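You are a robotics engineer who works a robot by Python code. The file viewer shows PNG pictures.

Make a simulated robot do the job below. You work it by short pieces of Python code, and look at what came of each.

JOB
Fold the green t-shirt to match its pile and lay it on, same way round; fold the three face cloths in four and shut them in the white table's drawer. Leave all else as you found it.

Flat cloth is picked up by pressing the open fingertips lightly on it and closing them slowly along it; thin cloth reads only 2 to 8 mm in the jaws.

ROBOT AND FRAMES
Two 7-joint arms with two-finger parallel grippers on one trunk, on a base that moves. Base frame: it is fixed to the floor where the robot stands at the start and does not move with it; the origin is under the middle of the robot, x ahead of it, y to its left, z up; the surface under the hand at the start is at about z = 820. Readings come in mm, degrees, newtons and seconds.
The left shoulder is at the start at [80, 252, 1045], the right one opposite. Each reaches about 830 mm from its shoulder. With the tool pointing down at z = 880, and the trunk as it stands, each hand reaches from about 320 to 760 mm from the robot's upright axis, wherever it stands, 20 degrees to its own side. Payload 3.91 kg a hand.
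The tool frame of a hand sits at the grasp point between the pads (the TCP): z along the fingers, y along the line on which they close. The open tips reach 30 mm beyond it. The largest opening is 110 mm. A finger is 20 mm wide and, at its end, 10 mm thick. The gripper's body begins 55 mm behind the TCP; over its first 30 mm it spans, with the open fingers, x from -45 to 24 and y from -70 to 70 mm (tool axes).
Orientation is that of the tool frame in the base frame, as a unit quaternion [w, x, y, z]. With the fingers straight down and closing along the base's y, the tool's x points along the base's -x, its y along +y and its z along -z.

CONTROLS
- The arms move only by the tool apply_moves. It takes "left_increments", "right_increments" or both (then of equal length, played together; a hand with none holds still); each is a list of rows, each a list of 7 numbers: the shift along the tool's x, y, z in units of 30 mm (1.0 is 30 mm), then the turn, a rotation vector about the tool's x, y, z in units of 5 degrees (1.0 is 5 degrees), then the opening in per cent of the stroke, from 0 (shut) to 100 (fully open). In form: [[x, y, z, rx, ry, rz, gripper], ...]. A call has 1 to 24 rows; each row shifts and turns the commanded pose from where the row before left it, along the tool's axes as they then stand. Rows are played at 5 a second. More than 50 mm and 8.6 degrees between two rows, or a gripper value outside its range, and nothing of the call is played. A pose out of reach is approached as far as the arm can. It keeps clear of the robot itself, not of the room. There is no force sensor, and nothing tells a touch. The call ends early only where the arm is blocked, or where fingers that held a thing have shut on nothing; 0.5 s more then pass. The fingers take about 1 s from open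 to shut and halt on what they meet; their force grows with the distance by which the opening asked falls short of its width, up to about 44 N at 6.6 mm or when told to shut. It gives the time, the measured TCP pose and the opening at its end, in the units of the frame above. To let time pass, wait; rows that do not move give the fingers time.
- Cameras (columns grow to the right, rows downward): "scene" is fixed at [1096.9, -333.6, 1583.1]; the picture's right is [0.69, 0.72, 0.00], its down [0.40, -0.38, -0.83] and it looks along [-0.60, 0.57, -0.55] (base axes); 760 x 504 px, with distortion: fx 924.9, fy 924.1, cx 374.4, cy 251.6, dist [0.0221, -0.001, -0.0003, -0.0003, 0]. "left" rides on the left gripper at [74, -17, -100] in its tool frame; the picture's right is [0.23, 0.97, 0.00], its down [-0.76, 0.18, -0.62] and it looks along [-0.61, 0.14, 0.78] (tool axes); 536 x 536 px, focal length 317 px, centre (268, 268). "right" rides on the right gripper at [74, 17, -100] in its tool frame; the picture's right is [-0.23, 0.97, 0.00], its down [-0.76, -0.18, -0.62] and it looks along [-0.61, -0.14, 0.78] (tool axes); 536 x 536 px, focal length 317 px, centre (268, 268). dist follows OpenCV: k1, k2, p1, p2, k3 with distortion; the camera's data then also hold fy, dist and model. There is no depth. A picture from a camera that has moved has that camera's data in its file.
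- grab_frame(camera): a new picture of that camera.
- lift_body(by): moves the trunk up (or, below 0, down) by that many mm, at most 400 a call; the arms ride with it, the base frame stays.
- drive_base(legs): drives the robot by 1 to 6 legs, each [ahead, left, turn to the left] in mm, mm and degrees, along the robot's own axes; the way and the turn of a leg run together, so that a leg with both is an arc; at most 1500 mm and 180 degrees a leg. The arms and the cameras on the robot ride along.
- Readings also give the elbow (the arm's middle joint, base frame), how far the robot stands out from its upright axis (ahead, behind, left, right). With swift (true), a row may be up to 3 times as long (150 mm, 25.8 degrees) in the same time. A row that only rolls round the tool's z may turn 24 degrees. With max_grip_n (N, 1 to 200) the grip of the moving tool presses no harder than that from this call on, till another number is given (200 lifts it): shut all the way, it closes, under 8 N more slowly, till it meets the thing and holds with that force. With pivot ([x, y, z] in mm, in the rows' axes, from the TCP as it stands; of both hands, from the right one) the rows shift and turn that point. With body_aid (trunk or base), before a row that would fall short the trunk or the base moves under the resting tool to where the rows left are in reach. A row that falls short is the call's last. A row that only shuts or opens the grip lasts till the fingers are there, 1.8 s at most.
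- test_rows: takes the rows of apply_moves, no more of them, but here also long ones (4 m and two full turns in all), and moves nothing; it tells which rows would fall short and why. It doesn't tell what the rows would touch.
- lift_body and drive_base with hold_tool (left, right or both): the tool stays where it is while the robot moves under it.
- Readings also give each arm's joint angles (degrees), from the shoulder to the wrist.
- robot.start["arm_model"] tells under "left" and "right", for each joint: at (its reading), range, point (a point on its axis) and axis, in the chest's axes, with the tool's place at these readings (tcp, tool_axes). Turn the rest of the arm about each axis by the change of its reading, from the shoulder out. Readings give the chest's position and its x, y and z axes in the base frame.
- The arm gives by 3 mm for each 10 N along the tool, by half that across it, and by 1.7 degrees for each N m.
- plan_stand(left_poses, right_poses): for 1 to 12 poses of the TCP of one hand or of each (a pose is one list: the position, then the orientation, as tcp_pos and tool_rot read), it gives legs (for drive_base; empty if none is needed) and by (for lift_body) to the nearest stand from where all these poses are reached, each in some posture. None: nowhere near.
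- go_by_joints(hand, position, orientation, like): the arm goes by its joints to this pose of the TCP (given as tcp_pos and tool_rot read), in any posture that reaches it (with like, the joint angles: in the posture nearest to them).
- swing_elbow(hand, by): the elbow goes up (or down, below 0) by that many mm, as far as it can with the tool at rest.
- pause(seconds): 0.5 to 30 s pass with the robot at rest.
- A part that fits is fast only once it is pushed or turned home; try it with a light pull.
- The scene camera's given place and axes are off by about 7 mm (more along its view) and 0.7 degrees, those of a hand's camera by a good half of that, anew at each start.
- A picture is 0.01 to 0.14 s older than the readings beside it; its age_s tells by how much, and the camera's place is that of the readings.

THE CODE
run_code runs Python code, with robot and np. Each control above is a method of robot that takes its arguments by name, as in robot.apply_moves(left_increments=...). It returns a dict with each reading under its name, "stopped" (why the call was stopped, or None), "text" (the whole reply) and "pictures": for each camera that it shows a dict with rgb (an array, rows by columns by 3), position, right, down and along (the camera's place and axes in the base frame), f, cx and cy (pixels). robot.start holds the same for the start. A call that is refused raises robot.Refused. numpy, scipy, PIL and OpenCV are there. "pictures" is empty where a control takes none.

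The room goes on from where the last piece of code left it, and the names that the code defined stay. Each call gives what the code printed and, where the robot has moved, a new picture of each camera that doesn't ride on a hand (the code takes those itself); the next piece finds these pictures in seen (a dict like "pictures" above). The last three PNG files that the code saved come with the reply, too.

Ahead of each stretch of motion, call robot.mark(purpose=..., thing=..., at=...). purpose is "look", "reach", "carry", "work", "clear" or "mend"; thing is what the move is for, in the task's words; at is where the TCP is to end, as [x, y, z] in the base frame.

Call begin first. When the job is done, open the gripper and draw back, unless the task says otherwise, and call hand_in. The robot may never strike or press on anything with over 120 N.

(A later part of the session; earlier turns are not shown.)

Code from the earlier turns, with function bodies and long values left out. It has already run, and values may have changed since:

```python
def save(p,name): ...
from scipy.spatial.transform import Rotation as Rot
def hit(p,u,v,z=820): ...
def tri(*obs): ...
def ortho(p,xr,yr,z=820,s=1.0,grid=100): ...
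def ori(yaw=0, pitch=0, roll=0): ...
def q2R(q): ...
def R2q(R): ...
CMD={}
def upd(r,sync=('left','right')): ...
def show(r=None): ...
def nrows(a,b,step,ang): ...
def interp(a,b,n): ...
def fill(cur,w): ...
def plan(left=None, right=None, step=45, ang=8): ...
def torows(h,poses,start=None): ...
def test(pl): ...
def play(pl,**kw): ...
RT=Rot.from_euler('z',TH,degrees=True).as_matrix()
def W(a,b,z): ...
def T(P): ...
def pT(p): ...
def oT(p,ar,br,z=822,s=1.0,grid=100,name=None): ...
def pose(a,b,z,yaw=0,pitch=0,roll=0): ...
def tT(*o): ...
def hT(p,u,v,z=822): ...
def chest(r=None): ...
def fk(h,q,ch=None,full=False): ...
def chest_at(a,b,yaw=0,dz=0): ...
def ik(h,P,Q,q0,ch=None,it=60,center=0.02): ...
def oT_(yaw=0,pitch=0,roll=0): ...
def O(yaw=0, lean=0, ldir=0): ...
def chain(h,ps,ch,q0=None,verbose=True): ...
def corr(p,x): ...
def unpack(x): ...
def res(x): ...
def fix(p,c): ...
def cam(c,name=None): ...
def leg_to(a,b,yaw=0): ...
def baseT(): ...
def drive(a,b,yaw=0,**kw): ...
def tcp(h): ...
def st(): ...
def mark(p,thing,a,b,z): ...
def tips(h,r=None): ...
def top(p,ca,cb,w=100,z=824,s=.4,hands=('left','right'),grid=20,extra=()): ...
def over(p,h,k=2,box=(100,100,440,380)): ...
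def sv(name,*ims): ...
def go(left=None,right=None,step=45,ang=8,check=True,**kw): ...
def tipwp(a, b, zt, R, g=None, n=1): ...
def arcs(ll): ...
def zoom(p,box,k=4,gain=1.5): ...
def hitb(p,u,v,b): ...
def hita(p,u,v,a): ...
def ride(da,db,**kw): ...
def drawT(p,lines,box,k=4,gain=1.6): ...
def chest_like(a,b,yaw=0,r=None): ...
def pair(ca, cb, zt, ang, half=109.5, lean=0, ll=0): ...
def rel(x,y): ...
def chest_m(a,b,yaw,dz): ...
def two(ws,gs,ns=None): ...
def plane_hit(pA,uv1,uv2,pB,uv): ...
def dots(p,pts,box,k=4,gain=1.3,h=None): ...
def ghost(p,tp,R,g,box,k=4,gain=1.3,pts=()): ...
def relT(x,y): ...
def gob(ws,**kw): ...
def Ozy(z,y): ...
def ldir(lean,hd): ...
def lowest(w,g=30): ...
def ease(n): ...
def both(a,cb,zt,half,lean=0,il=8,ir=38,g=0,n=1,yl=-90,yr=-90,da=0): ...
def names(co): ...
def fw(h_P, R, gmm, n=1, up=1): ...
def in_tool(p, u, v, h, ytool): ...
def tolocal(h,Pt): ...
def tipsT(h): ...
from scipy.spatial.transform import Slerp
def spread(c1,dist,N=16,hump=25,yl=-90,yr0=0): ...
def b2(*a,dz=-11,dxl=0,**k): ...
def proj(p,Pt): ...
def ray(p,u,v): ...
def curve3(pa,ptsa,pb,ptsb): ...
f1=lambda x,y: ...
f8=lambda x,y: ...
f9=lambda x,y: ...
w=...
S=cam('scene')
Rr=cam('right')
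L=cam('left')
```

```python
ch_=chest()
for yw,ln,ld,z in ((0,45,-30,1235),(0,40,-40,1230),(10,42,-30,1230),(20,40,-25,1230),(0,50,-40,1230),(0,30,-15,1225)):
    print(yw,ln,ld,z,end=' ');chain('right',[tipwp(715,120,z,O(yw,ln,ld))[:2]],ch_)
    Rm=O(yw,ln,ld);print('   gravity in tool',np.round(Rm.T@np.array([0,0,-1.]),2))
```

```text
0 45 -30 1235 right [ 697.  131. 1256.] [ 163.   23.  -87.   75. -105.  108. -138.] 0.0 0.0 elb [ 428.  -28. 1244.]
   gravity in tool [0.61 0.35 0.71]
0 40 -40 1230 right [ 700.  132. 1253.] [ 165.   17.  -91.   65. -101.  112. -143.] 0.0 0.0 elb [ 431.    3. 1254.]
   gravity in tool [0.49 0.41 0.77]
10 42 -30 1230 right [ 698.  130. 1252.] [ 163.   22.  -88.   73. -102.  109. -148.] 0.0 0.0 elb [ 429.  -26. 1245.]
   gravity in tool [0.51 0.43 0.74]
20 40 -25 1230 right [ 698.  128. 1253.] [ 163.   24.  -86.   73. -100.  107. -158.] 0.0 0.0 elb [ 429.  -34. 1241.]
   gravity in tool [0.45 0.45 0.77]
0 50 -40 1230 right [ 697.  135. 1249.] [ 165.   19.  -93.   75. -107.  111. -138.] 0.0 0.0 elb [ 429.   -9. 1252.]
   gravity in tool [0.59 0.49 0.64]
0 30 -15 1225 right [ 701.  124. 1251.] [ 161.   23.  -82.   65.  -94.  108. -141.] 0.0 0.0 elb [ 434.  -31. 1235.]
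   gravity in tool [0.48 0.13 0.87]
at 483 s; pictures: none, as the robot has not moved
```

```python
mark('work','pink face cloth',695,140,1260)
t0_=tipsT('right');t1_=np.array([705,130,1238.])
sl=Slerp([0,1],Rot.from_matrix([CMD['right'][1],O(0,39,-37)]))
go(right=[tipwp(*(t0_+(t1_-t0_)*t),sl(min(1,t)).as_matrix(),0) for t in ease(9)],step=40,ang=8.4)
st()
S=cam('scene');S=cam('scene');Rr=cam('right');L=cam('left');sv('a.png',Rr['rgb'],L['rgb'])
```

```text
right err [-0.2 -1.1  0.3] ang 0.3 grip 2.7
left [ 714.8  408.8 1019.7] grip 30.3 J [115.0, 33.0, -68.0, 71.0, 141.0, -69.0, -66.0] elb [ 475.  736. 1009.]
right [ 689.5  140.3 1261.6] grip 2.7 J [164.0, 18.0, -88.0, 66.0, -101.0, 113.0, -142.0] elb [4.300e+02 1.000e+00 1.254e+03]
base (array([104.3, 323. ]), 0.1) t 485.7 trunk [-301.0, 214.0]
at 487 s; pictures: scene, a.png
```

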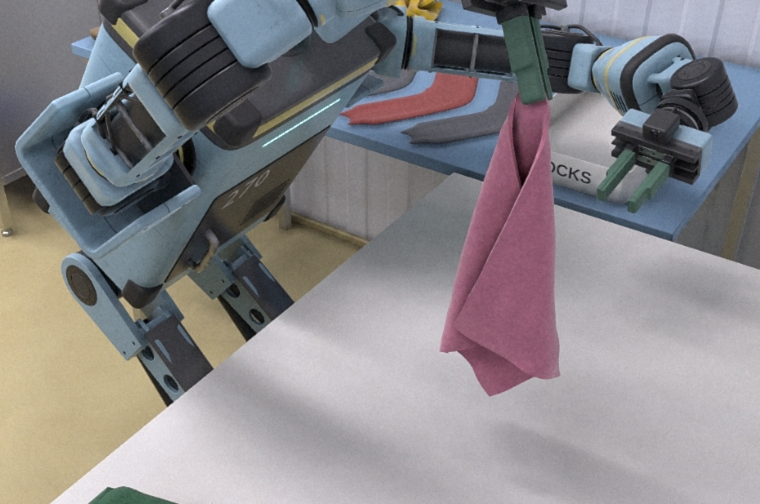

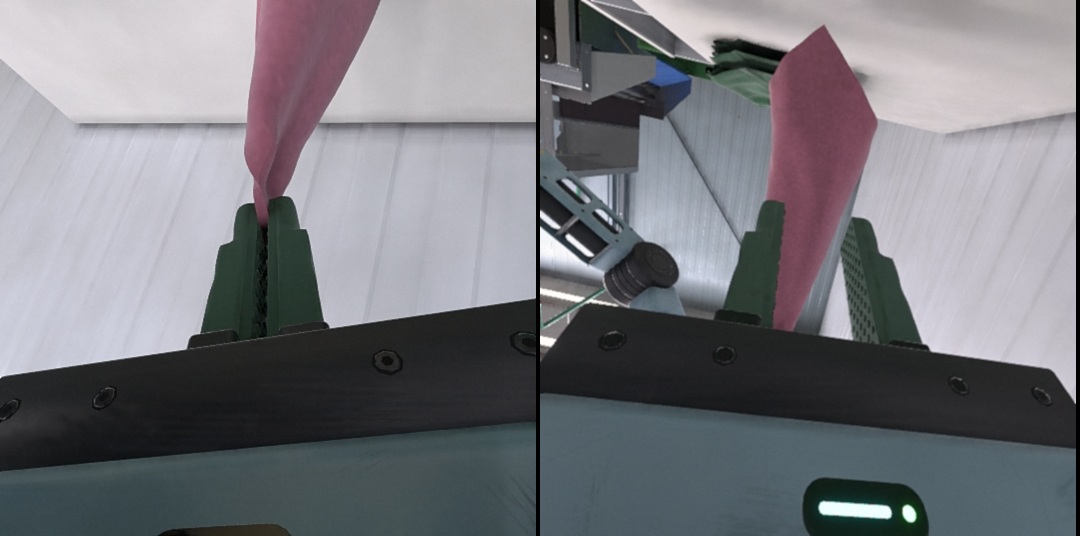

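```python
S=cam('scene');L=cam('left')
sv('a.png',np.array(zoom(S,(420,80,580,410),3,1.5)),np.array(zoom(S,(430,280,530,400),8,1.6)))
print('near fold',tT((S,440,351),(L,231,85)),'far',tT((S,560,376),(L,337,122)),'bottom',tT((S,490,395),(L,284,25)))
for z in (985,995,1005): print(hT(S,455,330,z))
```

```text
near fold (array([628.8, 123.6, 917.7]), array([3.5, 3.5])) far (array([756.7, 146.4, 931.4]), array([0.2, 0.2])) bottom (array([679. , 152.5, 858.3]), array([1.6, 1.6]))
[658.5  92.6 985. ]
[664.1  81.5 995. ]
[ 669.8   70.5 1005. ]
at 487 s; pictures: a.png
```

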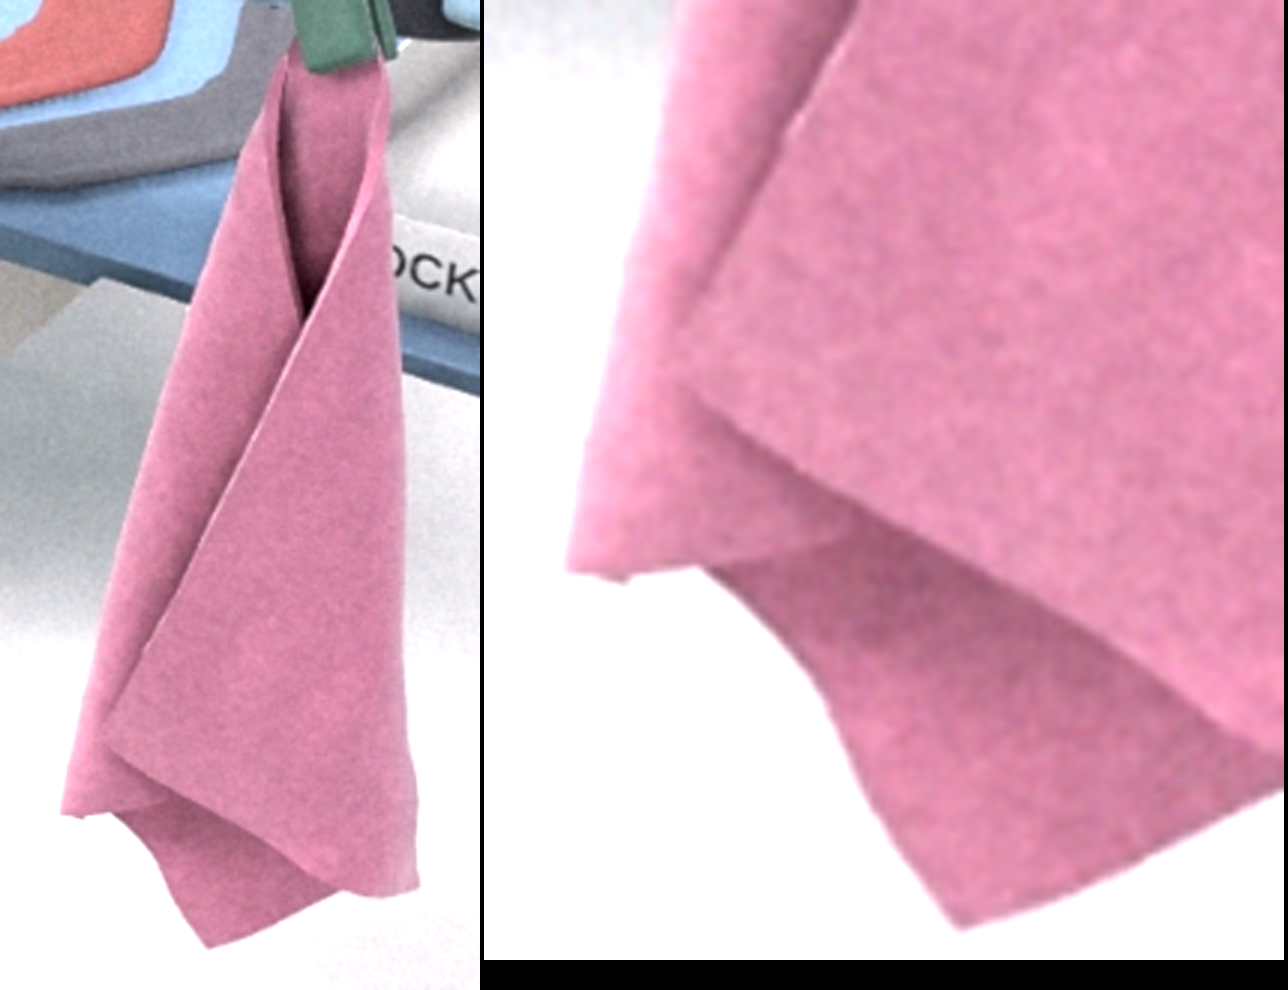

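```python
t0_=tipsT('right');t1_=np.array([690,140,1238.])
R1_=O(-100,26,5)
sl=Slerp([0,1],Rot.from_matrix([CMD['right'][1],R1_]))
go(right=[tipwp(*(t0_+(t1_-t0_)*t),sl(min(1,t)).as_matrix(),0) for t in ease(20)],step=40,ang=8.4)
st()
S=cam('scene');S=cam('scene');Rr=cam('right');L=cam('left');sv('a.png',Rr['rgb'],L['rgb'])
```

```text
right err [-0.2  0.4 -0.9] ang 0.2 grip 2.7
left [ 714.9  409.1 1019.6] grip 30.3 J [116.0, 33.0, -68.0, 71.0, 141.0, -69.0, -66.0] elb [ 475.  736. 1009.]
right [ 676.8  139.3 1264.1] grip 2.7 J [162.0, 24.0, -78.0, 65.0, -85.0, 108.0, -37.0] elb [ 429.  -38. 1238.]
base (array([104.3, 323. ]), 0.2) t 491.9 trunk [-301.0, 214.0]
at 493 s; pictures: scene, a.png
```

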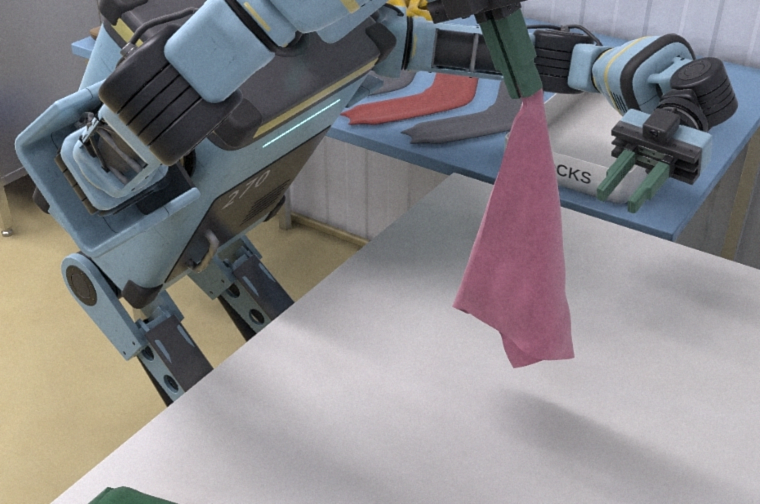

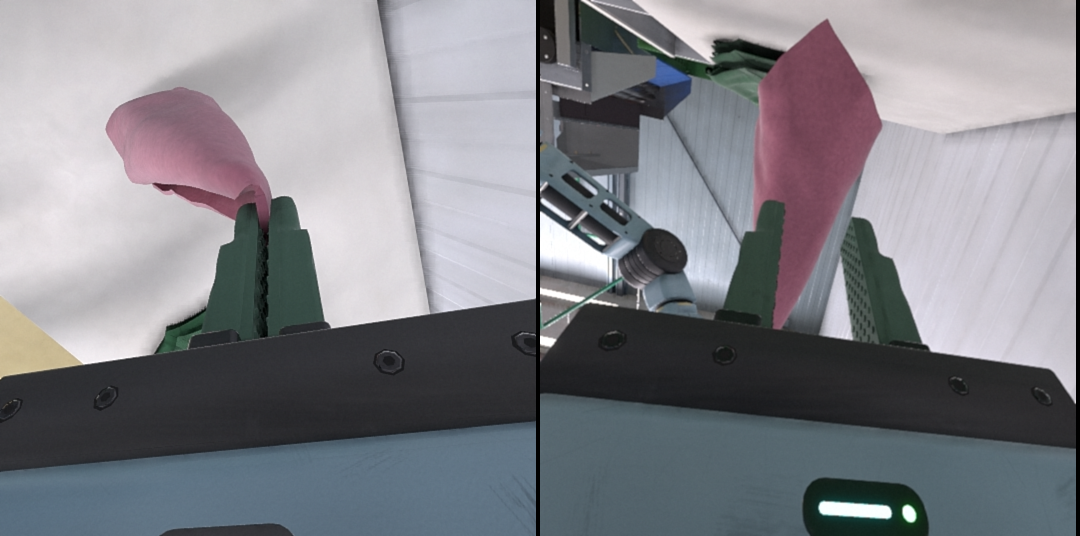

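```python
S=cam('scene');Rr=cam('right');L=cam('left')
sv('a.png',np.array(zoom(S,(440,70,590,380),3,1.5)),np.array(zoom(Rr,(90,70,310,260),5,1.2)))
for uv in ((153,184),(128,180),(107,129),(175,197)): print(uv,tT((S,454,306),(Rr,*uv)))
print(tT((S,574,357),(L,342,124)),tT((S,513,367),(L,287,20)),tT((Rr,107,129),(L,220,88)),tT((Rr,128,180),(L,214,150)))
```

```text
(153, 184) (array([643.3, 127.5, 985.7]), array([5.1, 5.1]))
(128, 180) (array([628. , 143.9, 970.2]), array([1.1, 1.1]))
(107, 129) (array([623.9, 188.6, 936.9]), array([15.8, 15.8]))
(175, 197) (array([ 655. ,  107.1, 1003.5]), array([6.1, 6.1]))
(array([758.3, 177.4, 935.9]), array([0.2, 0.2])) (array([684. , 198.4, 869. ]), array([1.8, 1.8])) (array([636.9, 195.4, 931.4]), array([1.2, 1.2])) (array([628.3, 146.2, 988. ]), array([0.2, 0.2]))
at 493 s; pictures: a.png
```

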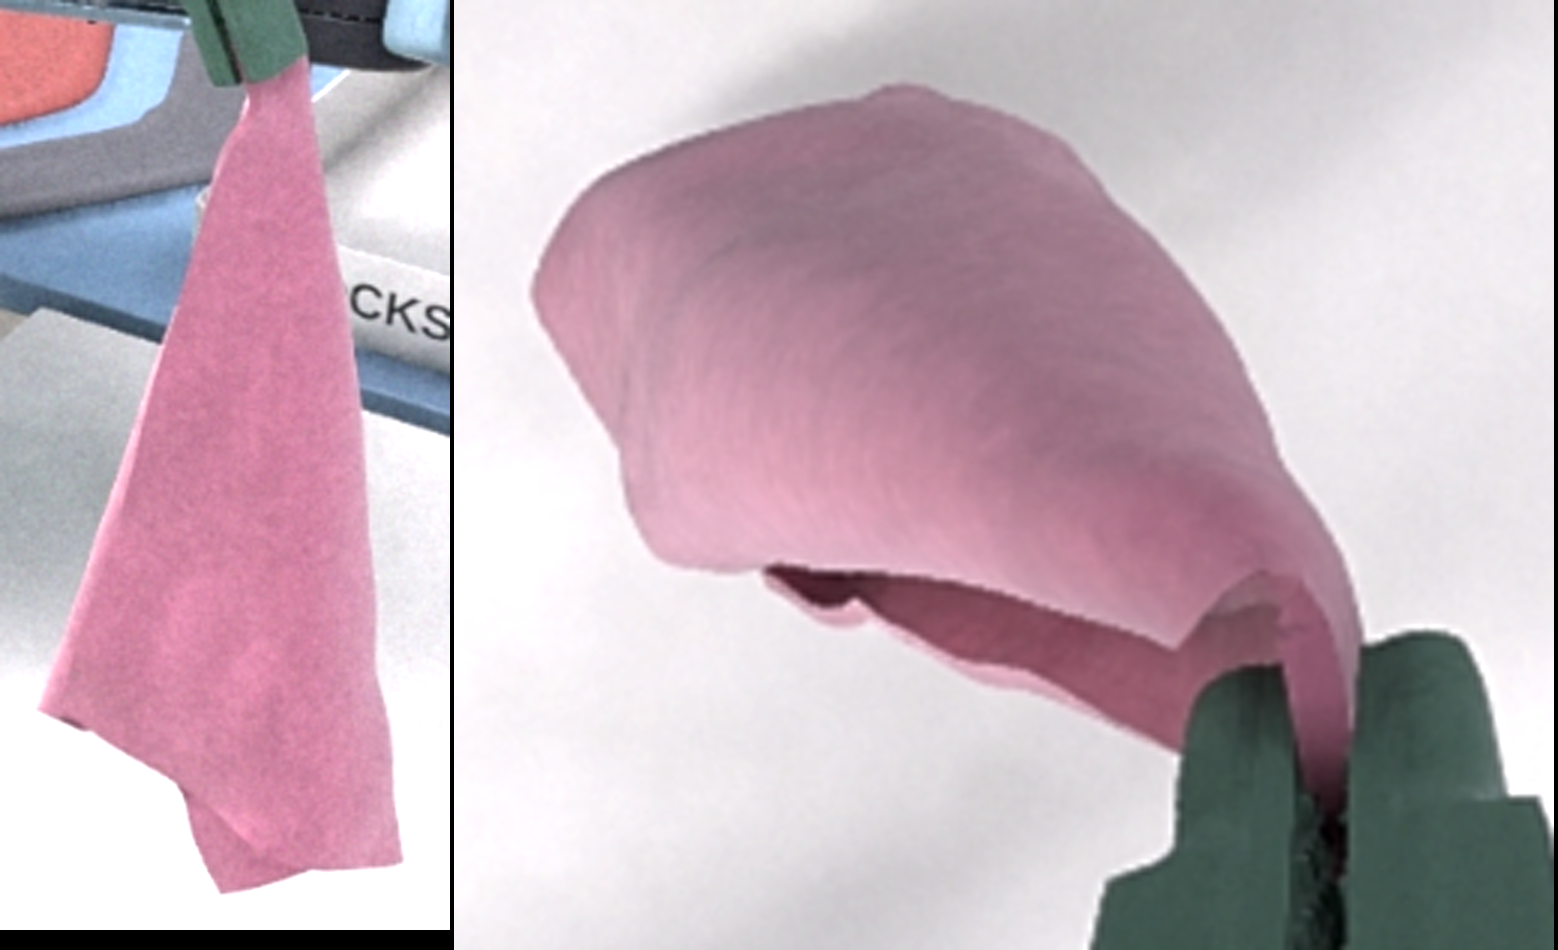

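```python
t0_=tipsT('right');t1_=np.array([675,150,1240.])
R1_=O(-175,30,82)
sl=Slerp([0,1],Rot.from_matrix([CMD['right'][1],R1_]))
go(right=[tipwp(*(t0_+(t1_-t0_)*t),sl(min(1,t)).as_matrix(),0) for t in ease(17)],step=40,ang=8.4)
st()
S=cam('scene');S=cam('scene');Rr=cam('right');L=cam('left');sv('a.png',Rr['rgb'],L['rgb'])
```

```text
right err [-0.3 -0.3 -0.7] ang 0.1 grip 2.7
left [ 715.   409.1 1019.5] grip 30.3 J [116.0, 33.0, -68.0, 71.0, 141.0, -69.0, -66.0] elb [ 475.  736. 1009.]
right [ 672.5  135.  1265.3] grip 2.7 J [158.0, 24.0, -77.0, 44.0, -58.0, 111.0, 35.0] elb [ 440.  -34. 1225.]
base (array([104.3, 323. ]), 0.2) t 496.8 trunk [-301.0, 214.0]
at 498 s; pictures: scene, a.png
```

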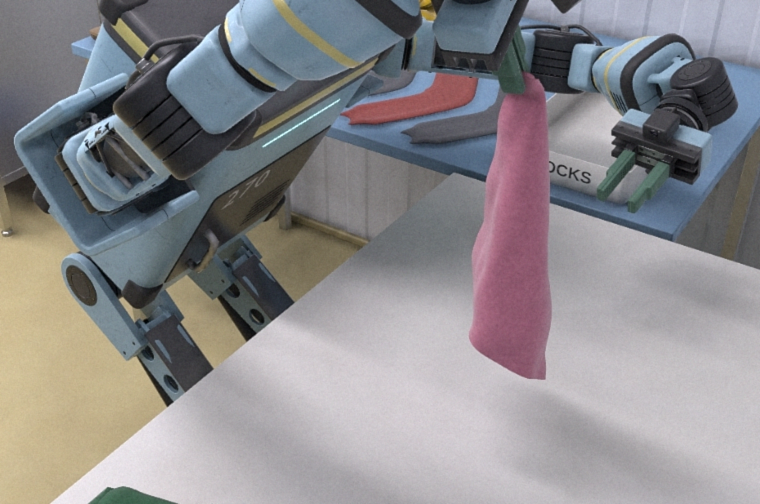

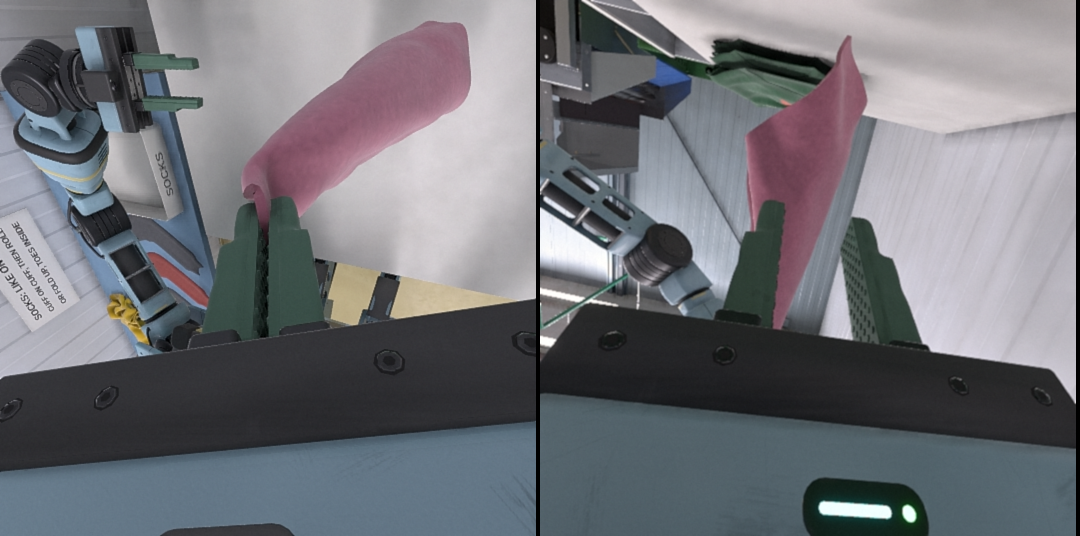

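```python
S=cam('scene');Rr=cam('right');L=cam('left')
sv('a.png',np.array(zoom(L,(180,20,350,340),3,1.7)),np.array(zoom(S,(450,60,570,390),3,1.5)));sv('b.png',np.array(zoom(Rr,(220,0,490,240),4,1.2)))
print(tT((S,470,340),(L,207,132)),tT((S,545,379),(L,326,100)),tT((S,545,379),(Rr,465,25)))
```

```text
(array([636.1, 139.8, 955.8]), array([24.8, 24.8])) (array([738.9, 152.3, 913.9]), array([0.1, 0.1])) (array([743.7, 106.8, 952.5]), array([10.7, 10.7]))
at 498 s; pictures: a.png, b.png
```

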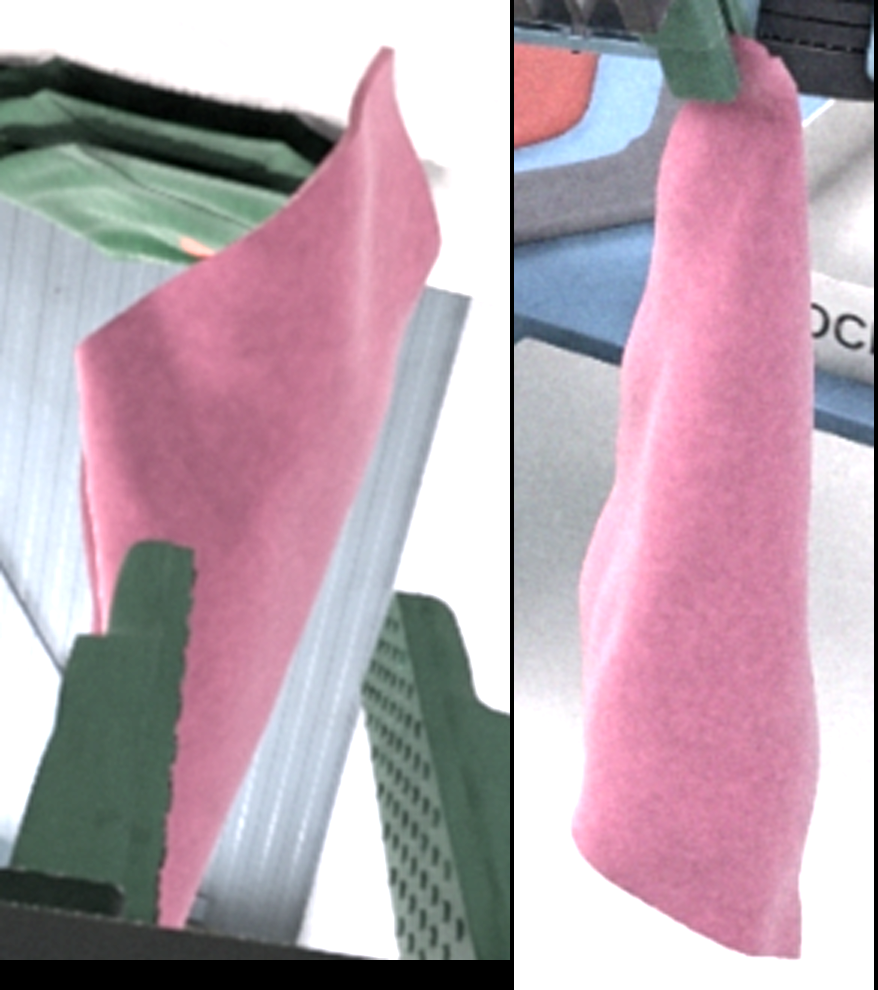

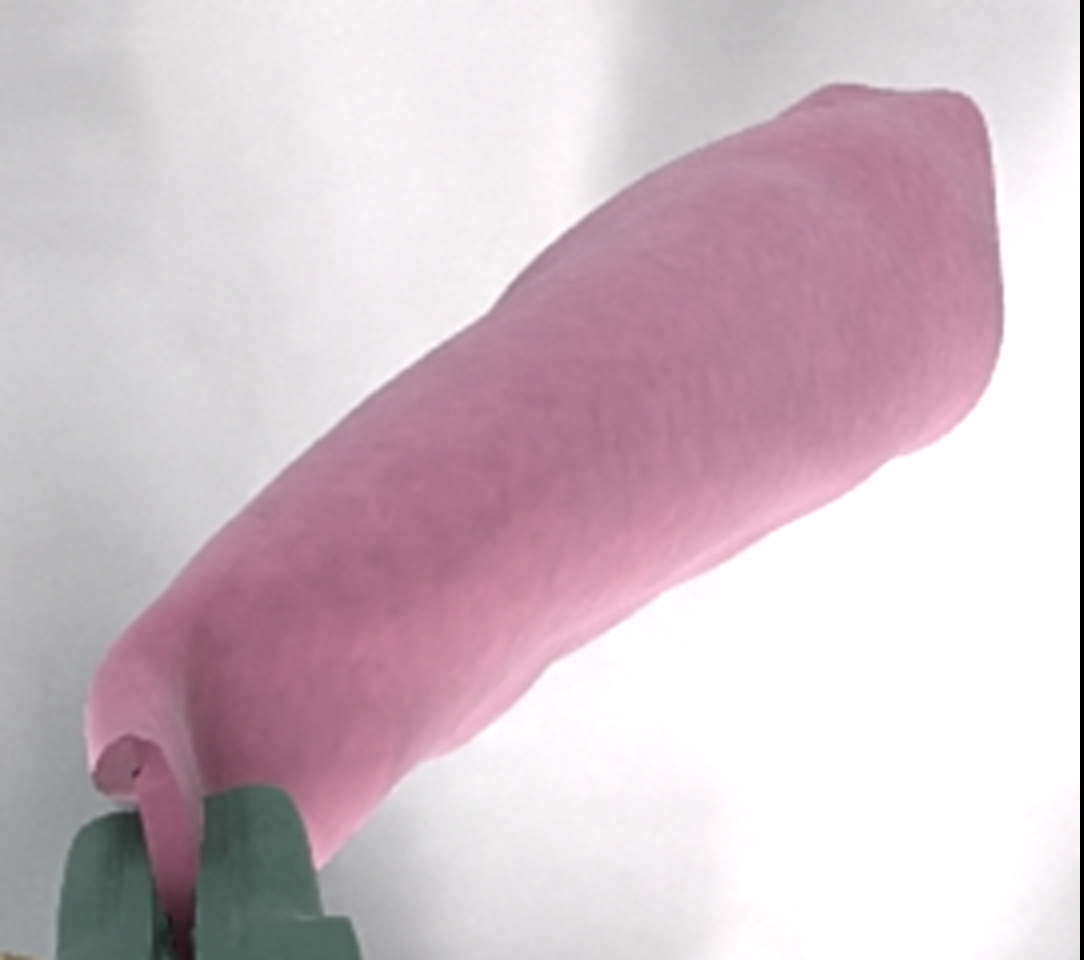

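```python
mark('reach','pink face cloth',625,290,1075)
LP0=L
go(left=[(W(660,360,1050),O(-92,76,-92),26),(W(622,315,1075),O(-88,80,-88),24,2)],step=35)
st()
S=cam('scene');Rr=cam('right');L=cam('left');sv('a.png',L['rgb'],np.array(zoom(L,(170,0,400,340),3,1.7)))
```

```text
left err [ 0.2 -1.  -0.3] ang 0.3 grip 27.3
left [ 622.   314.  1074.7] grip 27.3 J [119.0, 37.0, -72.0, 103.0, 133.0, -35.0, -42.0] elb [ 464.  756. 1024.]
right [ 672.4  135.1 1265.4] grip 2.7 J [158.0, 24.0, -77.0, 44.0, -58.0, 111.0, 35.0] elb [ 440.  -34. 1225.]
base (array([104.3, 323. ]), 0.2) t 499.1 trunk [-301.0, 214.0]
at 499 s; pictures: scene, a.png
```

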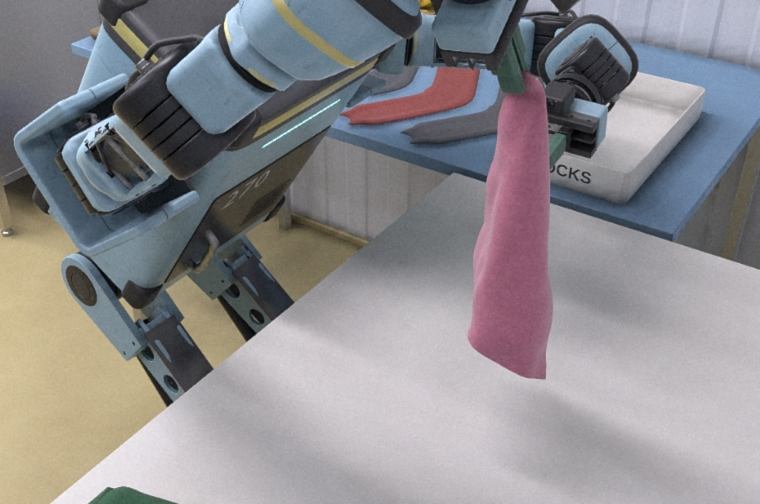

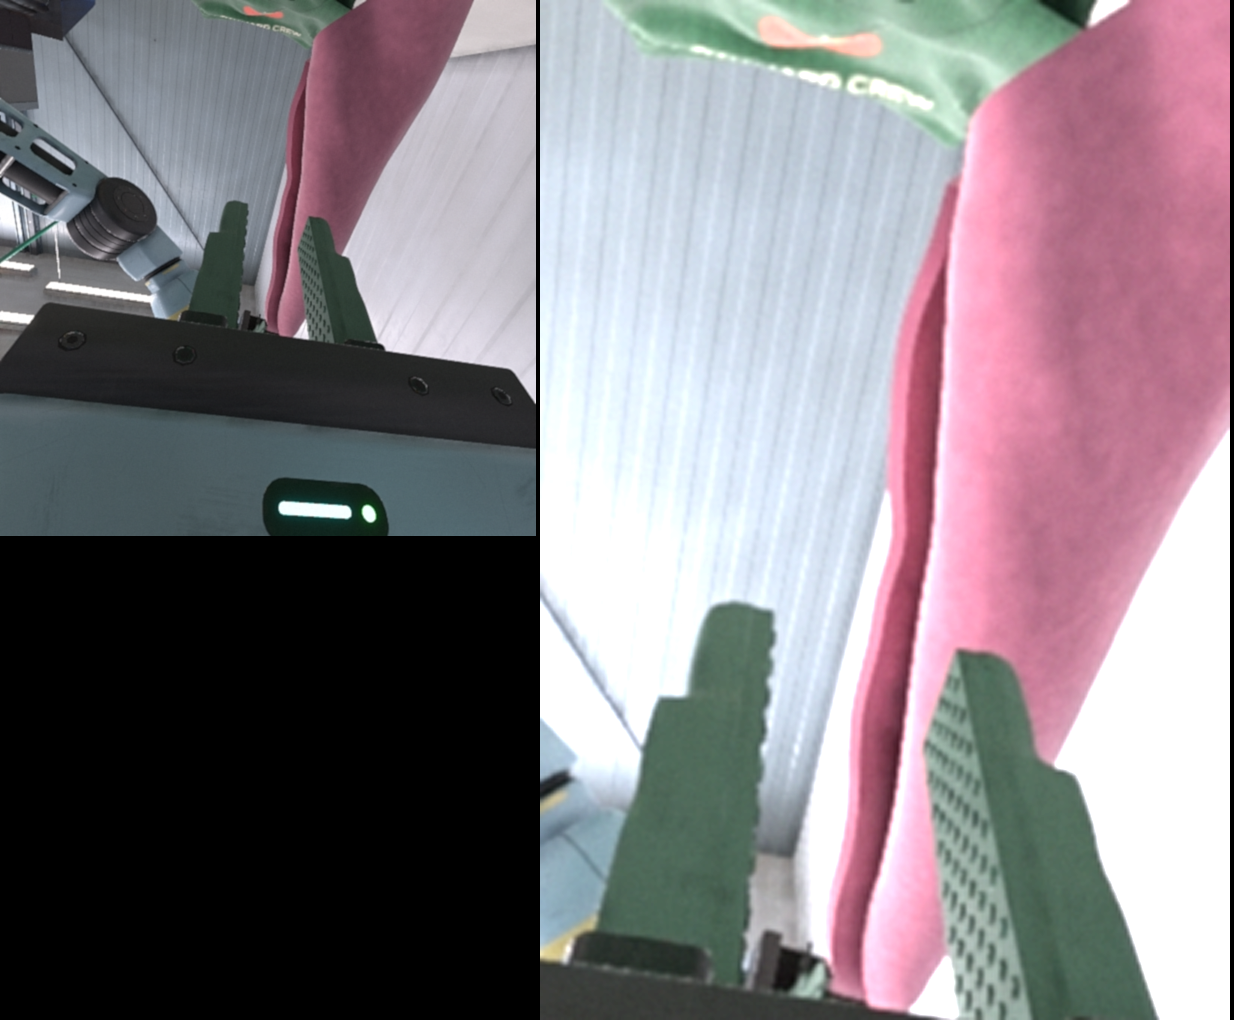

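```python
LP1=L
fz=lambda x,y:(170+(x-540)/3,y/3)
print('corner',tT((LP0,207.3,171.7),(L,*fz(950,182))))
print('inner fold bottom',tT((LP0,205.5,135.5),(L,*fz(972,120))))
sv('a.png',np.array(zoom(LP0,(190,110,250,250),7,1.7)),np.array(zoom(S,(455,150,535,360),5,1.6)),np.array(zoom(L,(270,30,340,170),7,1.7)))
sv('b.png',np.array(zoom(Rr,(260,60,480,290),4,1.2)))
```

```text
corner (array([ 634.6,  211.4, 1000.4]), array([7.9, 7.9]))
inner fold bottom (array([631.9, 205.7, 978.8]), array([3.6, 3.6]))
at 499 s; pictures: a.png, b.png
```

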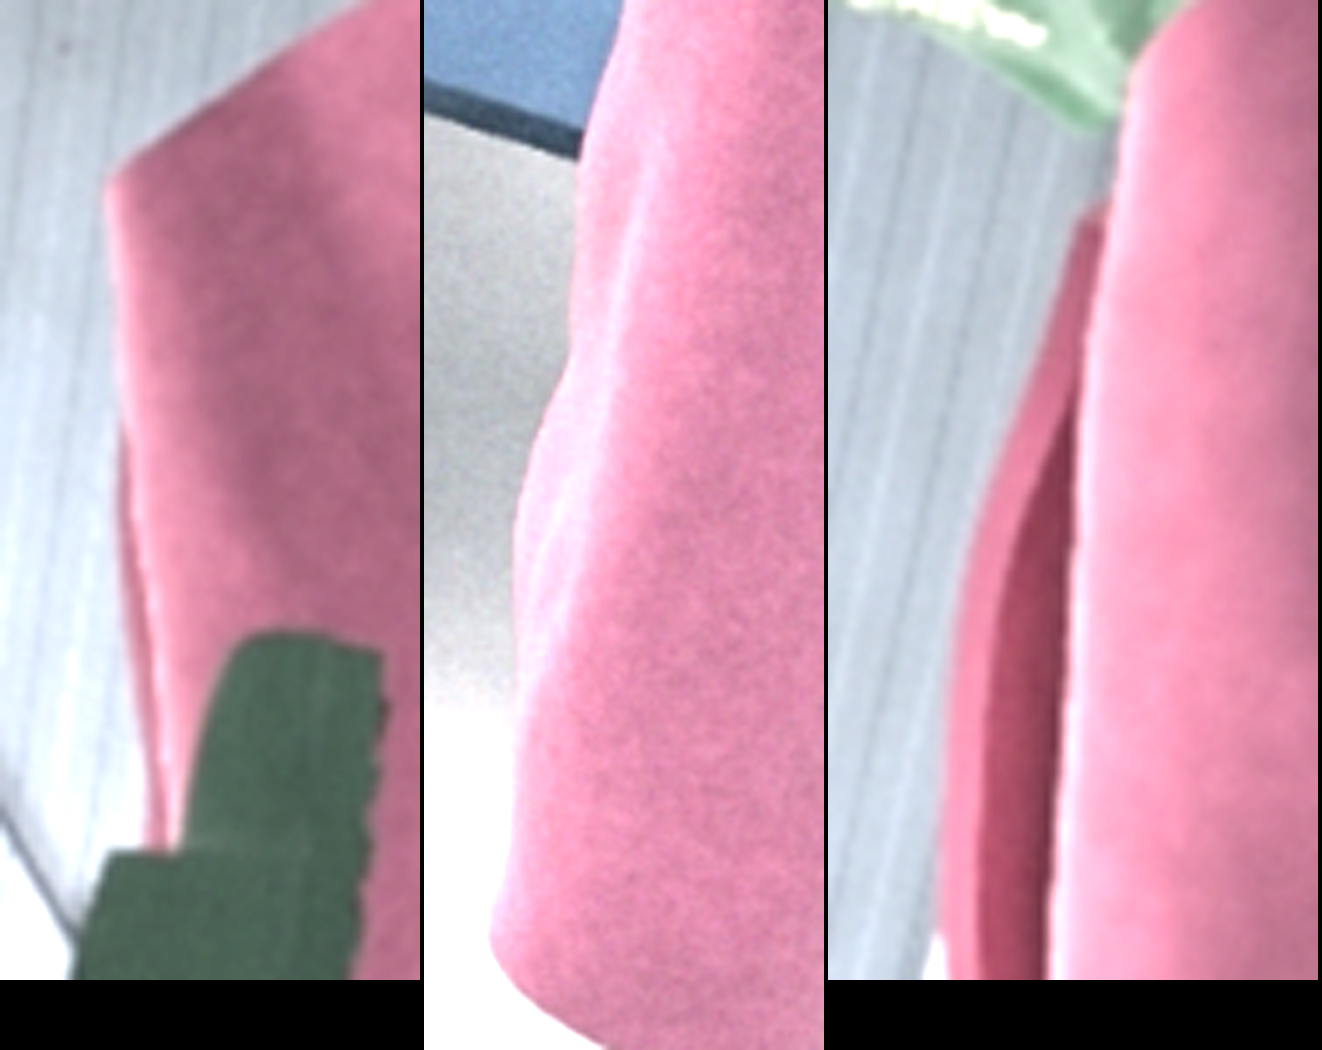

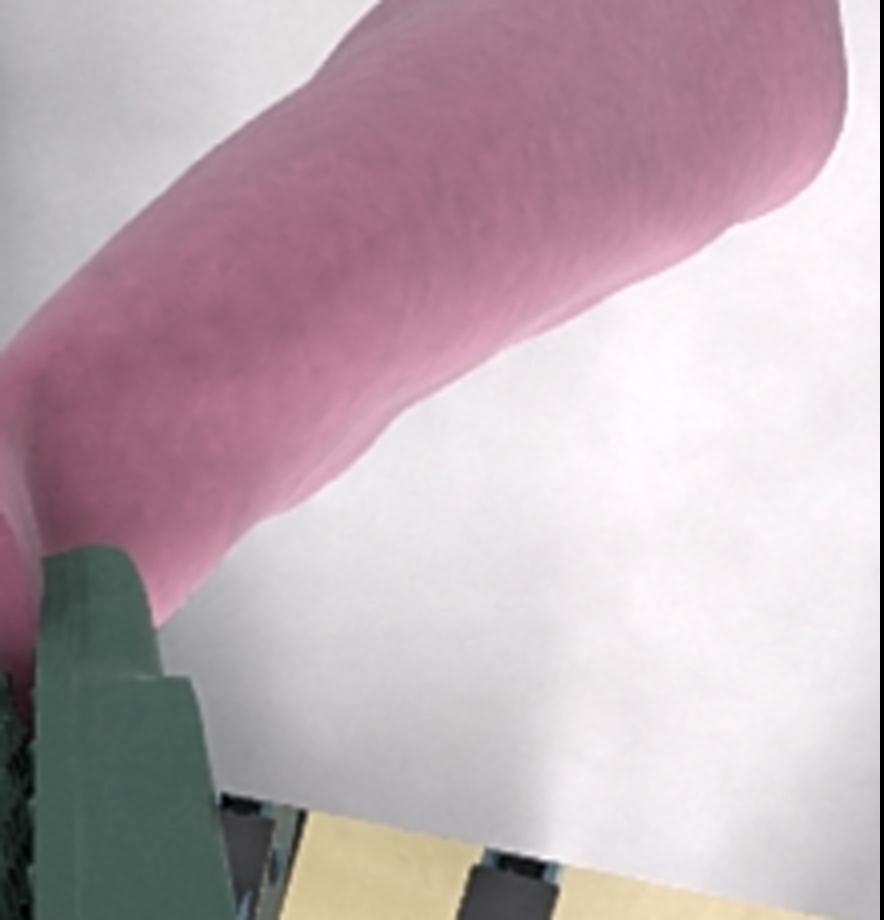

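```python
edge1=[fz(x,y) for x,y in ((950,182),(925,250),(901,320),(891,400),(890,490),(893,545),(875,625),(855,720),(848,830),(832,910))]
roll1=[fz(x,y) for x,y in ((972,120),(958,190),(946,280),(941,400),(936,500),(925,590),(910,700),(895,830),(870,910))]
g0=lambda x,y:(190+x/7,110+y/7)
for e_,X in curve3(LP0,[g0(118,450),g0(114,530),g0(122,620),g0(137,720),g0(150,830)],LP1,edge1): print('edge',X,round(e_,1))
for e_,X in curve3(LP0,[g0(105,185),g0(112,300),g0(125,430),g0(142,600),g0(168,830)],LP1,roll1): print('roll',X,round(e_,1))
for z in (975,985,995): print('corner',hT(LP1,*edge1[0],z))
sil=[(455+(x-424)/5,150+y/5) for x,y in ((620,20),(580,170),(570,350),(530,450),(513,530),(518,680),(510,820),(490,935))]
for e_,X in curve3(LP1,edge1[1:8],S,sil): print('edge/scene sil',X,round(e_,1))
```

```text
edge [ 632.   183.2 1012.6] 0.2
edge [ 632.4  179.7 1025.2] 0.4
edge [ 634.9  176.1 1039.1] 0.2
edge [ 639.   173.2 1055. ] 0.4
edge [ 643.8  173.4 1072.2] 0.2
roll [631.8 207.2 979.3] 6.6
roll [633.4 206.1 990.8] 0.0
roll [ 636.4  199.9 1008.2] 0.2
roll [ 642.   198.2 1031.9] 0.4
roll [ 650.   191.7 1067.2] 0.4
corner [656.3  41.6 975. ]
corner [642.5 133.8 985. ]
corner [628.6 226.  995. ]
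edge/scene sil [ 634.4  173.5 1003.4] 0.0
edge/scene sil [ 632.7  173.5 1018.6] 0.2
edge/scene sil [ 634.4  173.8 1036.3] 0.2
edge/scene sil [ 639.5  173.  1057.5] 0.2
edge/scene sil [ 644.3  170.  1071.8] 0.2
edge/scene sil [ 645.4  166.4 1095.6] 0.2
edge/scene sil [ 646.5  166.1 1125.6] 0.4
at 499 s; pictures: none, as the robot has not moved
```

```python
Rl=O(-68,76,-68);zt=RT.T@Rl[:,2];yt=RT.T@Rl[:,1];print(zt,yt)
E=np.array([634,175.5,1035.])
pad=E+4.5*yt
go(left=[fw(pad-85*zt,Rl,22,1,up=1),fw(pad-42*zt,Rl,22,2,up=1)],step=30)
st()
S=cam('scene');Rr=cam('right');L=cam('left');sv('a.png',L['rgb'],np.array(zoom(L,(170,0,400,340),3,1.7)))
```

```text
[ 0.36347918 -0.89964253 -0.2419219 ] [ 9.27183855e-01  3.74606593e-01 -1.78754610e-17]
left err [ 0.4 -1.1 -0.8] ang 0.2 grip 23.1
left [ 602.   236.7 1051.6] grip 23.1 J [166.0, 19.0, -127.0, 115.0, 141.0, 18.0, -16.0] elb [ 433.  661. 1243.]
right [ 672.6  135.2 1265.3] grip 2.7 J [158.0, 24.0, -77.0, 44.0, -58.0, 111.0, 35.0] elb [ 440.  -34. 1225.]
base (array([104.3, 323. ]), 0.2) t 501.1 trunk [-301.0, 214.0]
at 501 s; pictures: scene, a.png
```

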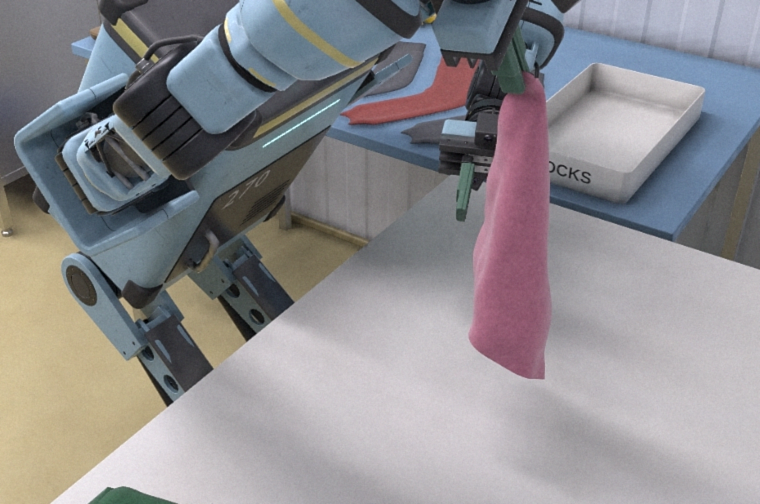

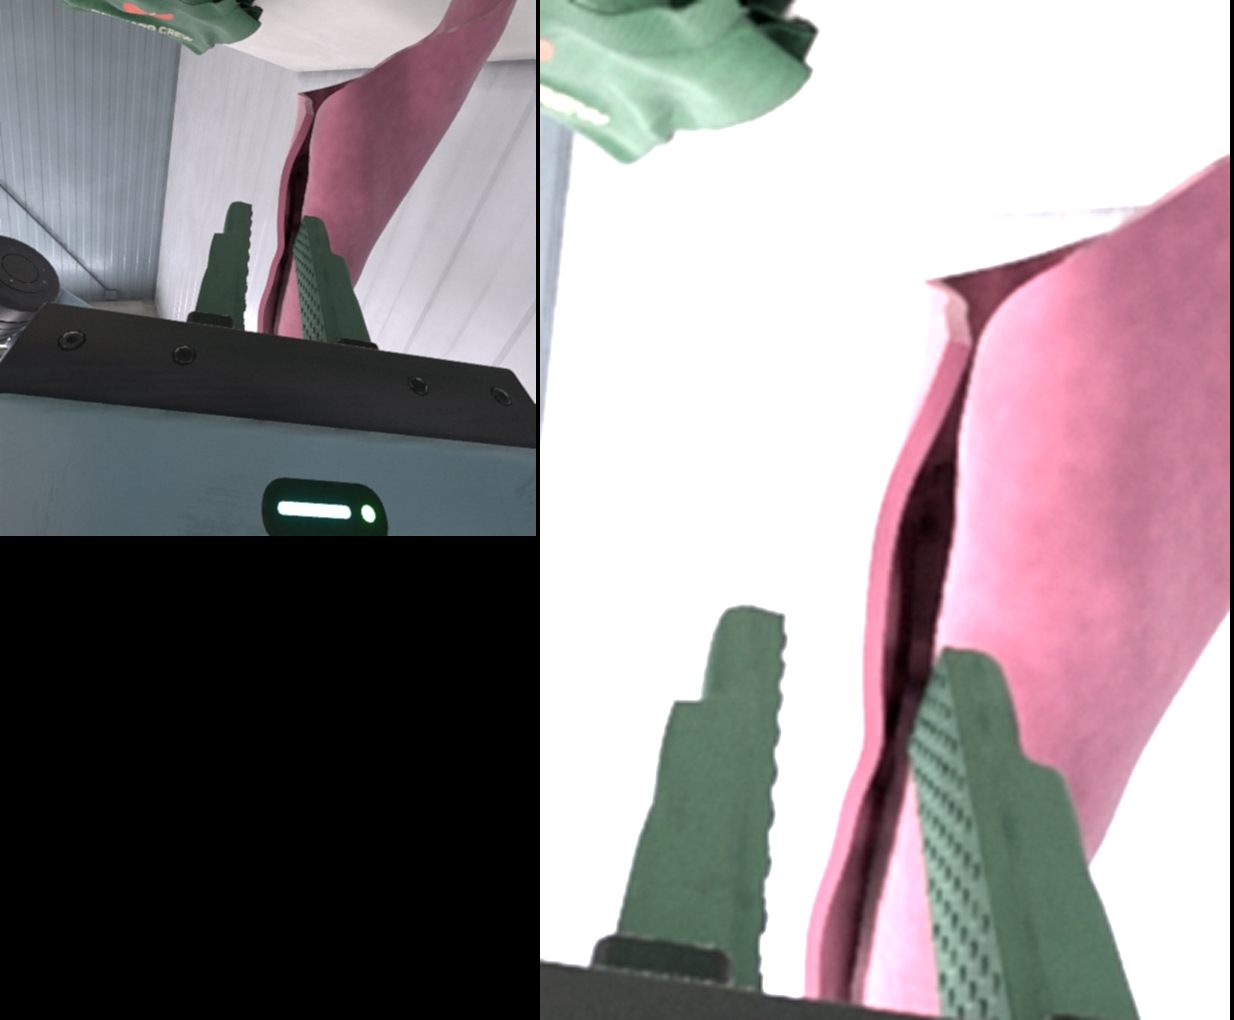

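```python
LP2=L
edge2=[fz(x,y) for x,y in ((930,282),(955,305),(960,340),(935,400),(900,470),(882,540),(875,620),(875,700),(872,760),(848,830),(820,920),(815,990))]
roll2=[fz(x,y) for x,y in ((985,325),(968,380),(958,450),(955,520),(945,590),(936,650),(905,760),(880,860),(865,960))]
edge1=[fz(x,y) for x,y in ((953,184),(930,250),(907,320),(898,400),(897,490),(899,545),(881,625),(861,720),(854,830),(838,910))]
for e_,X in curve3(LP1,edge1[:8],LP2,edge2): print('edge',X,round(e_,1),tolocal('left',X))
for e_,X in curve3(LP1,roll1[:6],LP2,roll2): print('roll',X,round(e_,1),tolocal('left',X))
for bb in (160,170,180,190): X=hitb(LP2,*edge2[0],bb);print('corner',X,tolocal('left',X),np.round(proj(LP1,W(*X))[0]))
sv('a.png',np.array(zoom(L,(270,60,380,170),8,1.2)))
```

```text
edge [637.  175.2 989.6] 0.2 [43.7  9.2 84.3]
edge [ 635.3  175.2 1003.1] 0.2 [30.8  7.6 80.5]
edge [ 634.4  170.7 1018.3] 0.0 [15.1  5.1 80.5]
edge [ 637.2  167.2 1036.2] 0.4 [-3.3  6.4 80.3]
edge [ 642.4  167.  1058.1] 0.2 [-25.1  11.1  77.1]
edge [ 647.1  164.  1072.5] 0.2 [-40.2  14.3  78. ]
edge [ 647.9  162.1 1096.5] 0.2 [-63.9  14.4  74.2]
edge [ 650.3  155.9 1129.4] 0.0 [-97.5  14.3  72.7]
roll [635.1 188.4 984.2] 9.4 [52.1 12.4 73.1]
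roll [637.3 182.8 991.2] 0.2 [43.8 12.3 77.2]
roll [ 639.7  180.5 1008.4] 0.2 [26.4 13.7 76. ]
roll [ 645.7  179.  1033.3] 0.0 [ 1.4 18.7 73.5]
roll [ 652.3  171.7 1057.7] 0.2 [-24.5  22.   76.6]
roll [ 657.6  163.5 1083.5] 0.0 [-51.9  23.9  79.6]
corner [638. 160. 982.] [ 47.6   4.4 100.2] [308.  51.]
corner [632. 170. 983.] [49.4  2.6 88.8] [302.  49.]
corner [627. 180. 984.] [51.1  1.7 77.7] [297.  46.]
corner [621. 190. 985.] [52.9 -0.1 66.3] [289.  44.]
at 501 s; pictures: a.png
```

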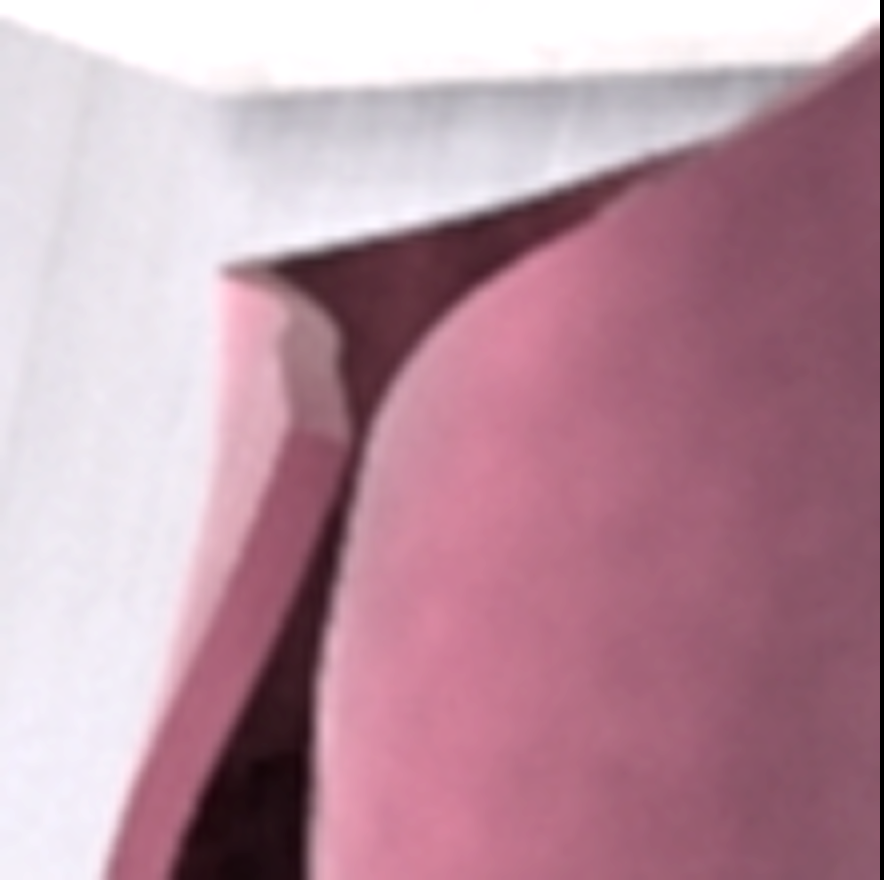

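```python
P,Rm=CMD['left']
meas=W(*tcp('left'))
for x in (9,-9): print(np.round(proj(L,meas+Rm@np.array([x,11.55,30]))[0],1),np.round(proj(L,meas+Rm@np.array([x,-11.55,30]))[0],1))
print('seen',fz(945,650),fz(908,745),fz(783,613))
Rl2=Rm@Rot.from_euler('z',-7,degrees=True).as_matrix()
PAD0=P+Rm@np.array([2,8.2,80.])   # slot mouth, pad side
def padwp(Pw,Rm_,g,n=1): return (Pw-30*Rm_[:,2]-g/2*Rm_[:,1],Rm_,g/1.1,n)
go(left=[padwp(PAD0-12*Rm[:,2],Rl2,22,3)],step=25)
st()
L=cam('left');sv('a.png',np.array(zoom(L,(220,80,380,300),4,1.4)))
```

```text
[303.2 214.6] [254.9 204.8]
[293.  245.7] [247.8 237.1]
seen (305.0, 216.66666666666666) (292.6666666666667, 248.33333333333334) (251.0, 204.33333333333334)
left err [ 0.1 -1.2 -0.6] ang 0.4 grip 23.1
left [ 612.9  201.6 1042. ] grip 23.1 J [163.0, 13.0, -125.0, 110.0, 145.0, 18.0, -12.0] elb [ 450.  628. 1233.]
right [ 672.3  135.1 1265.4] grip 2.7 J [158.0, 24.0, -77.0, 44.0, -58.0, 111.0, 35.0] elb [ 440.  -34. 1225.]
base (array([104.3, 323. ]), 0.2) t 502.6 trunk [-301.0, 214.0]
at 503 s; pictures: scene, a.png
```

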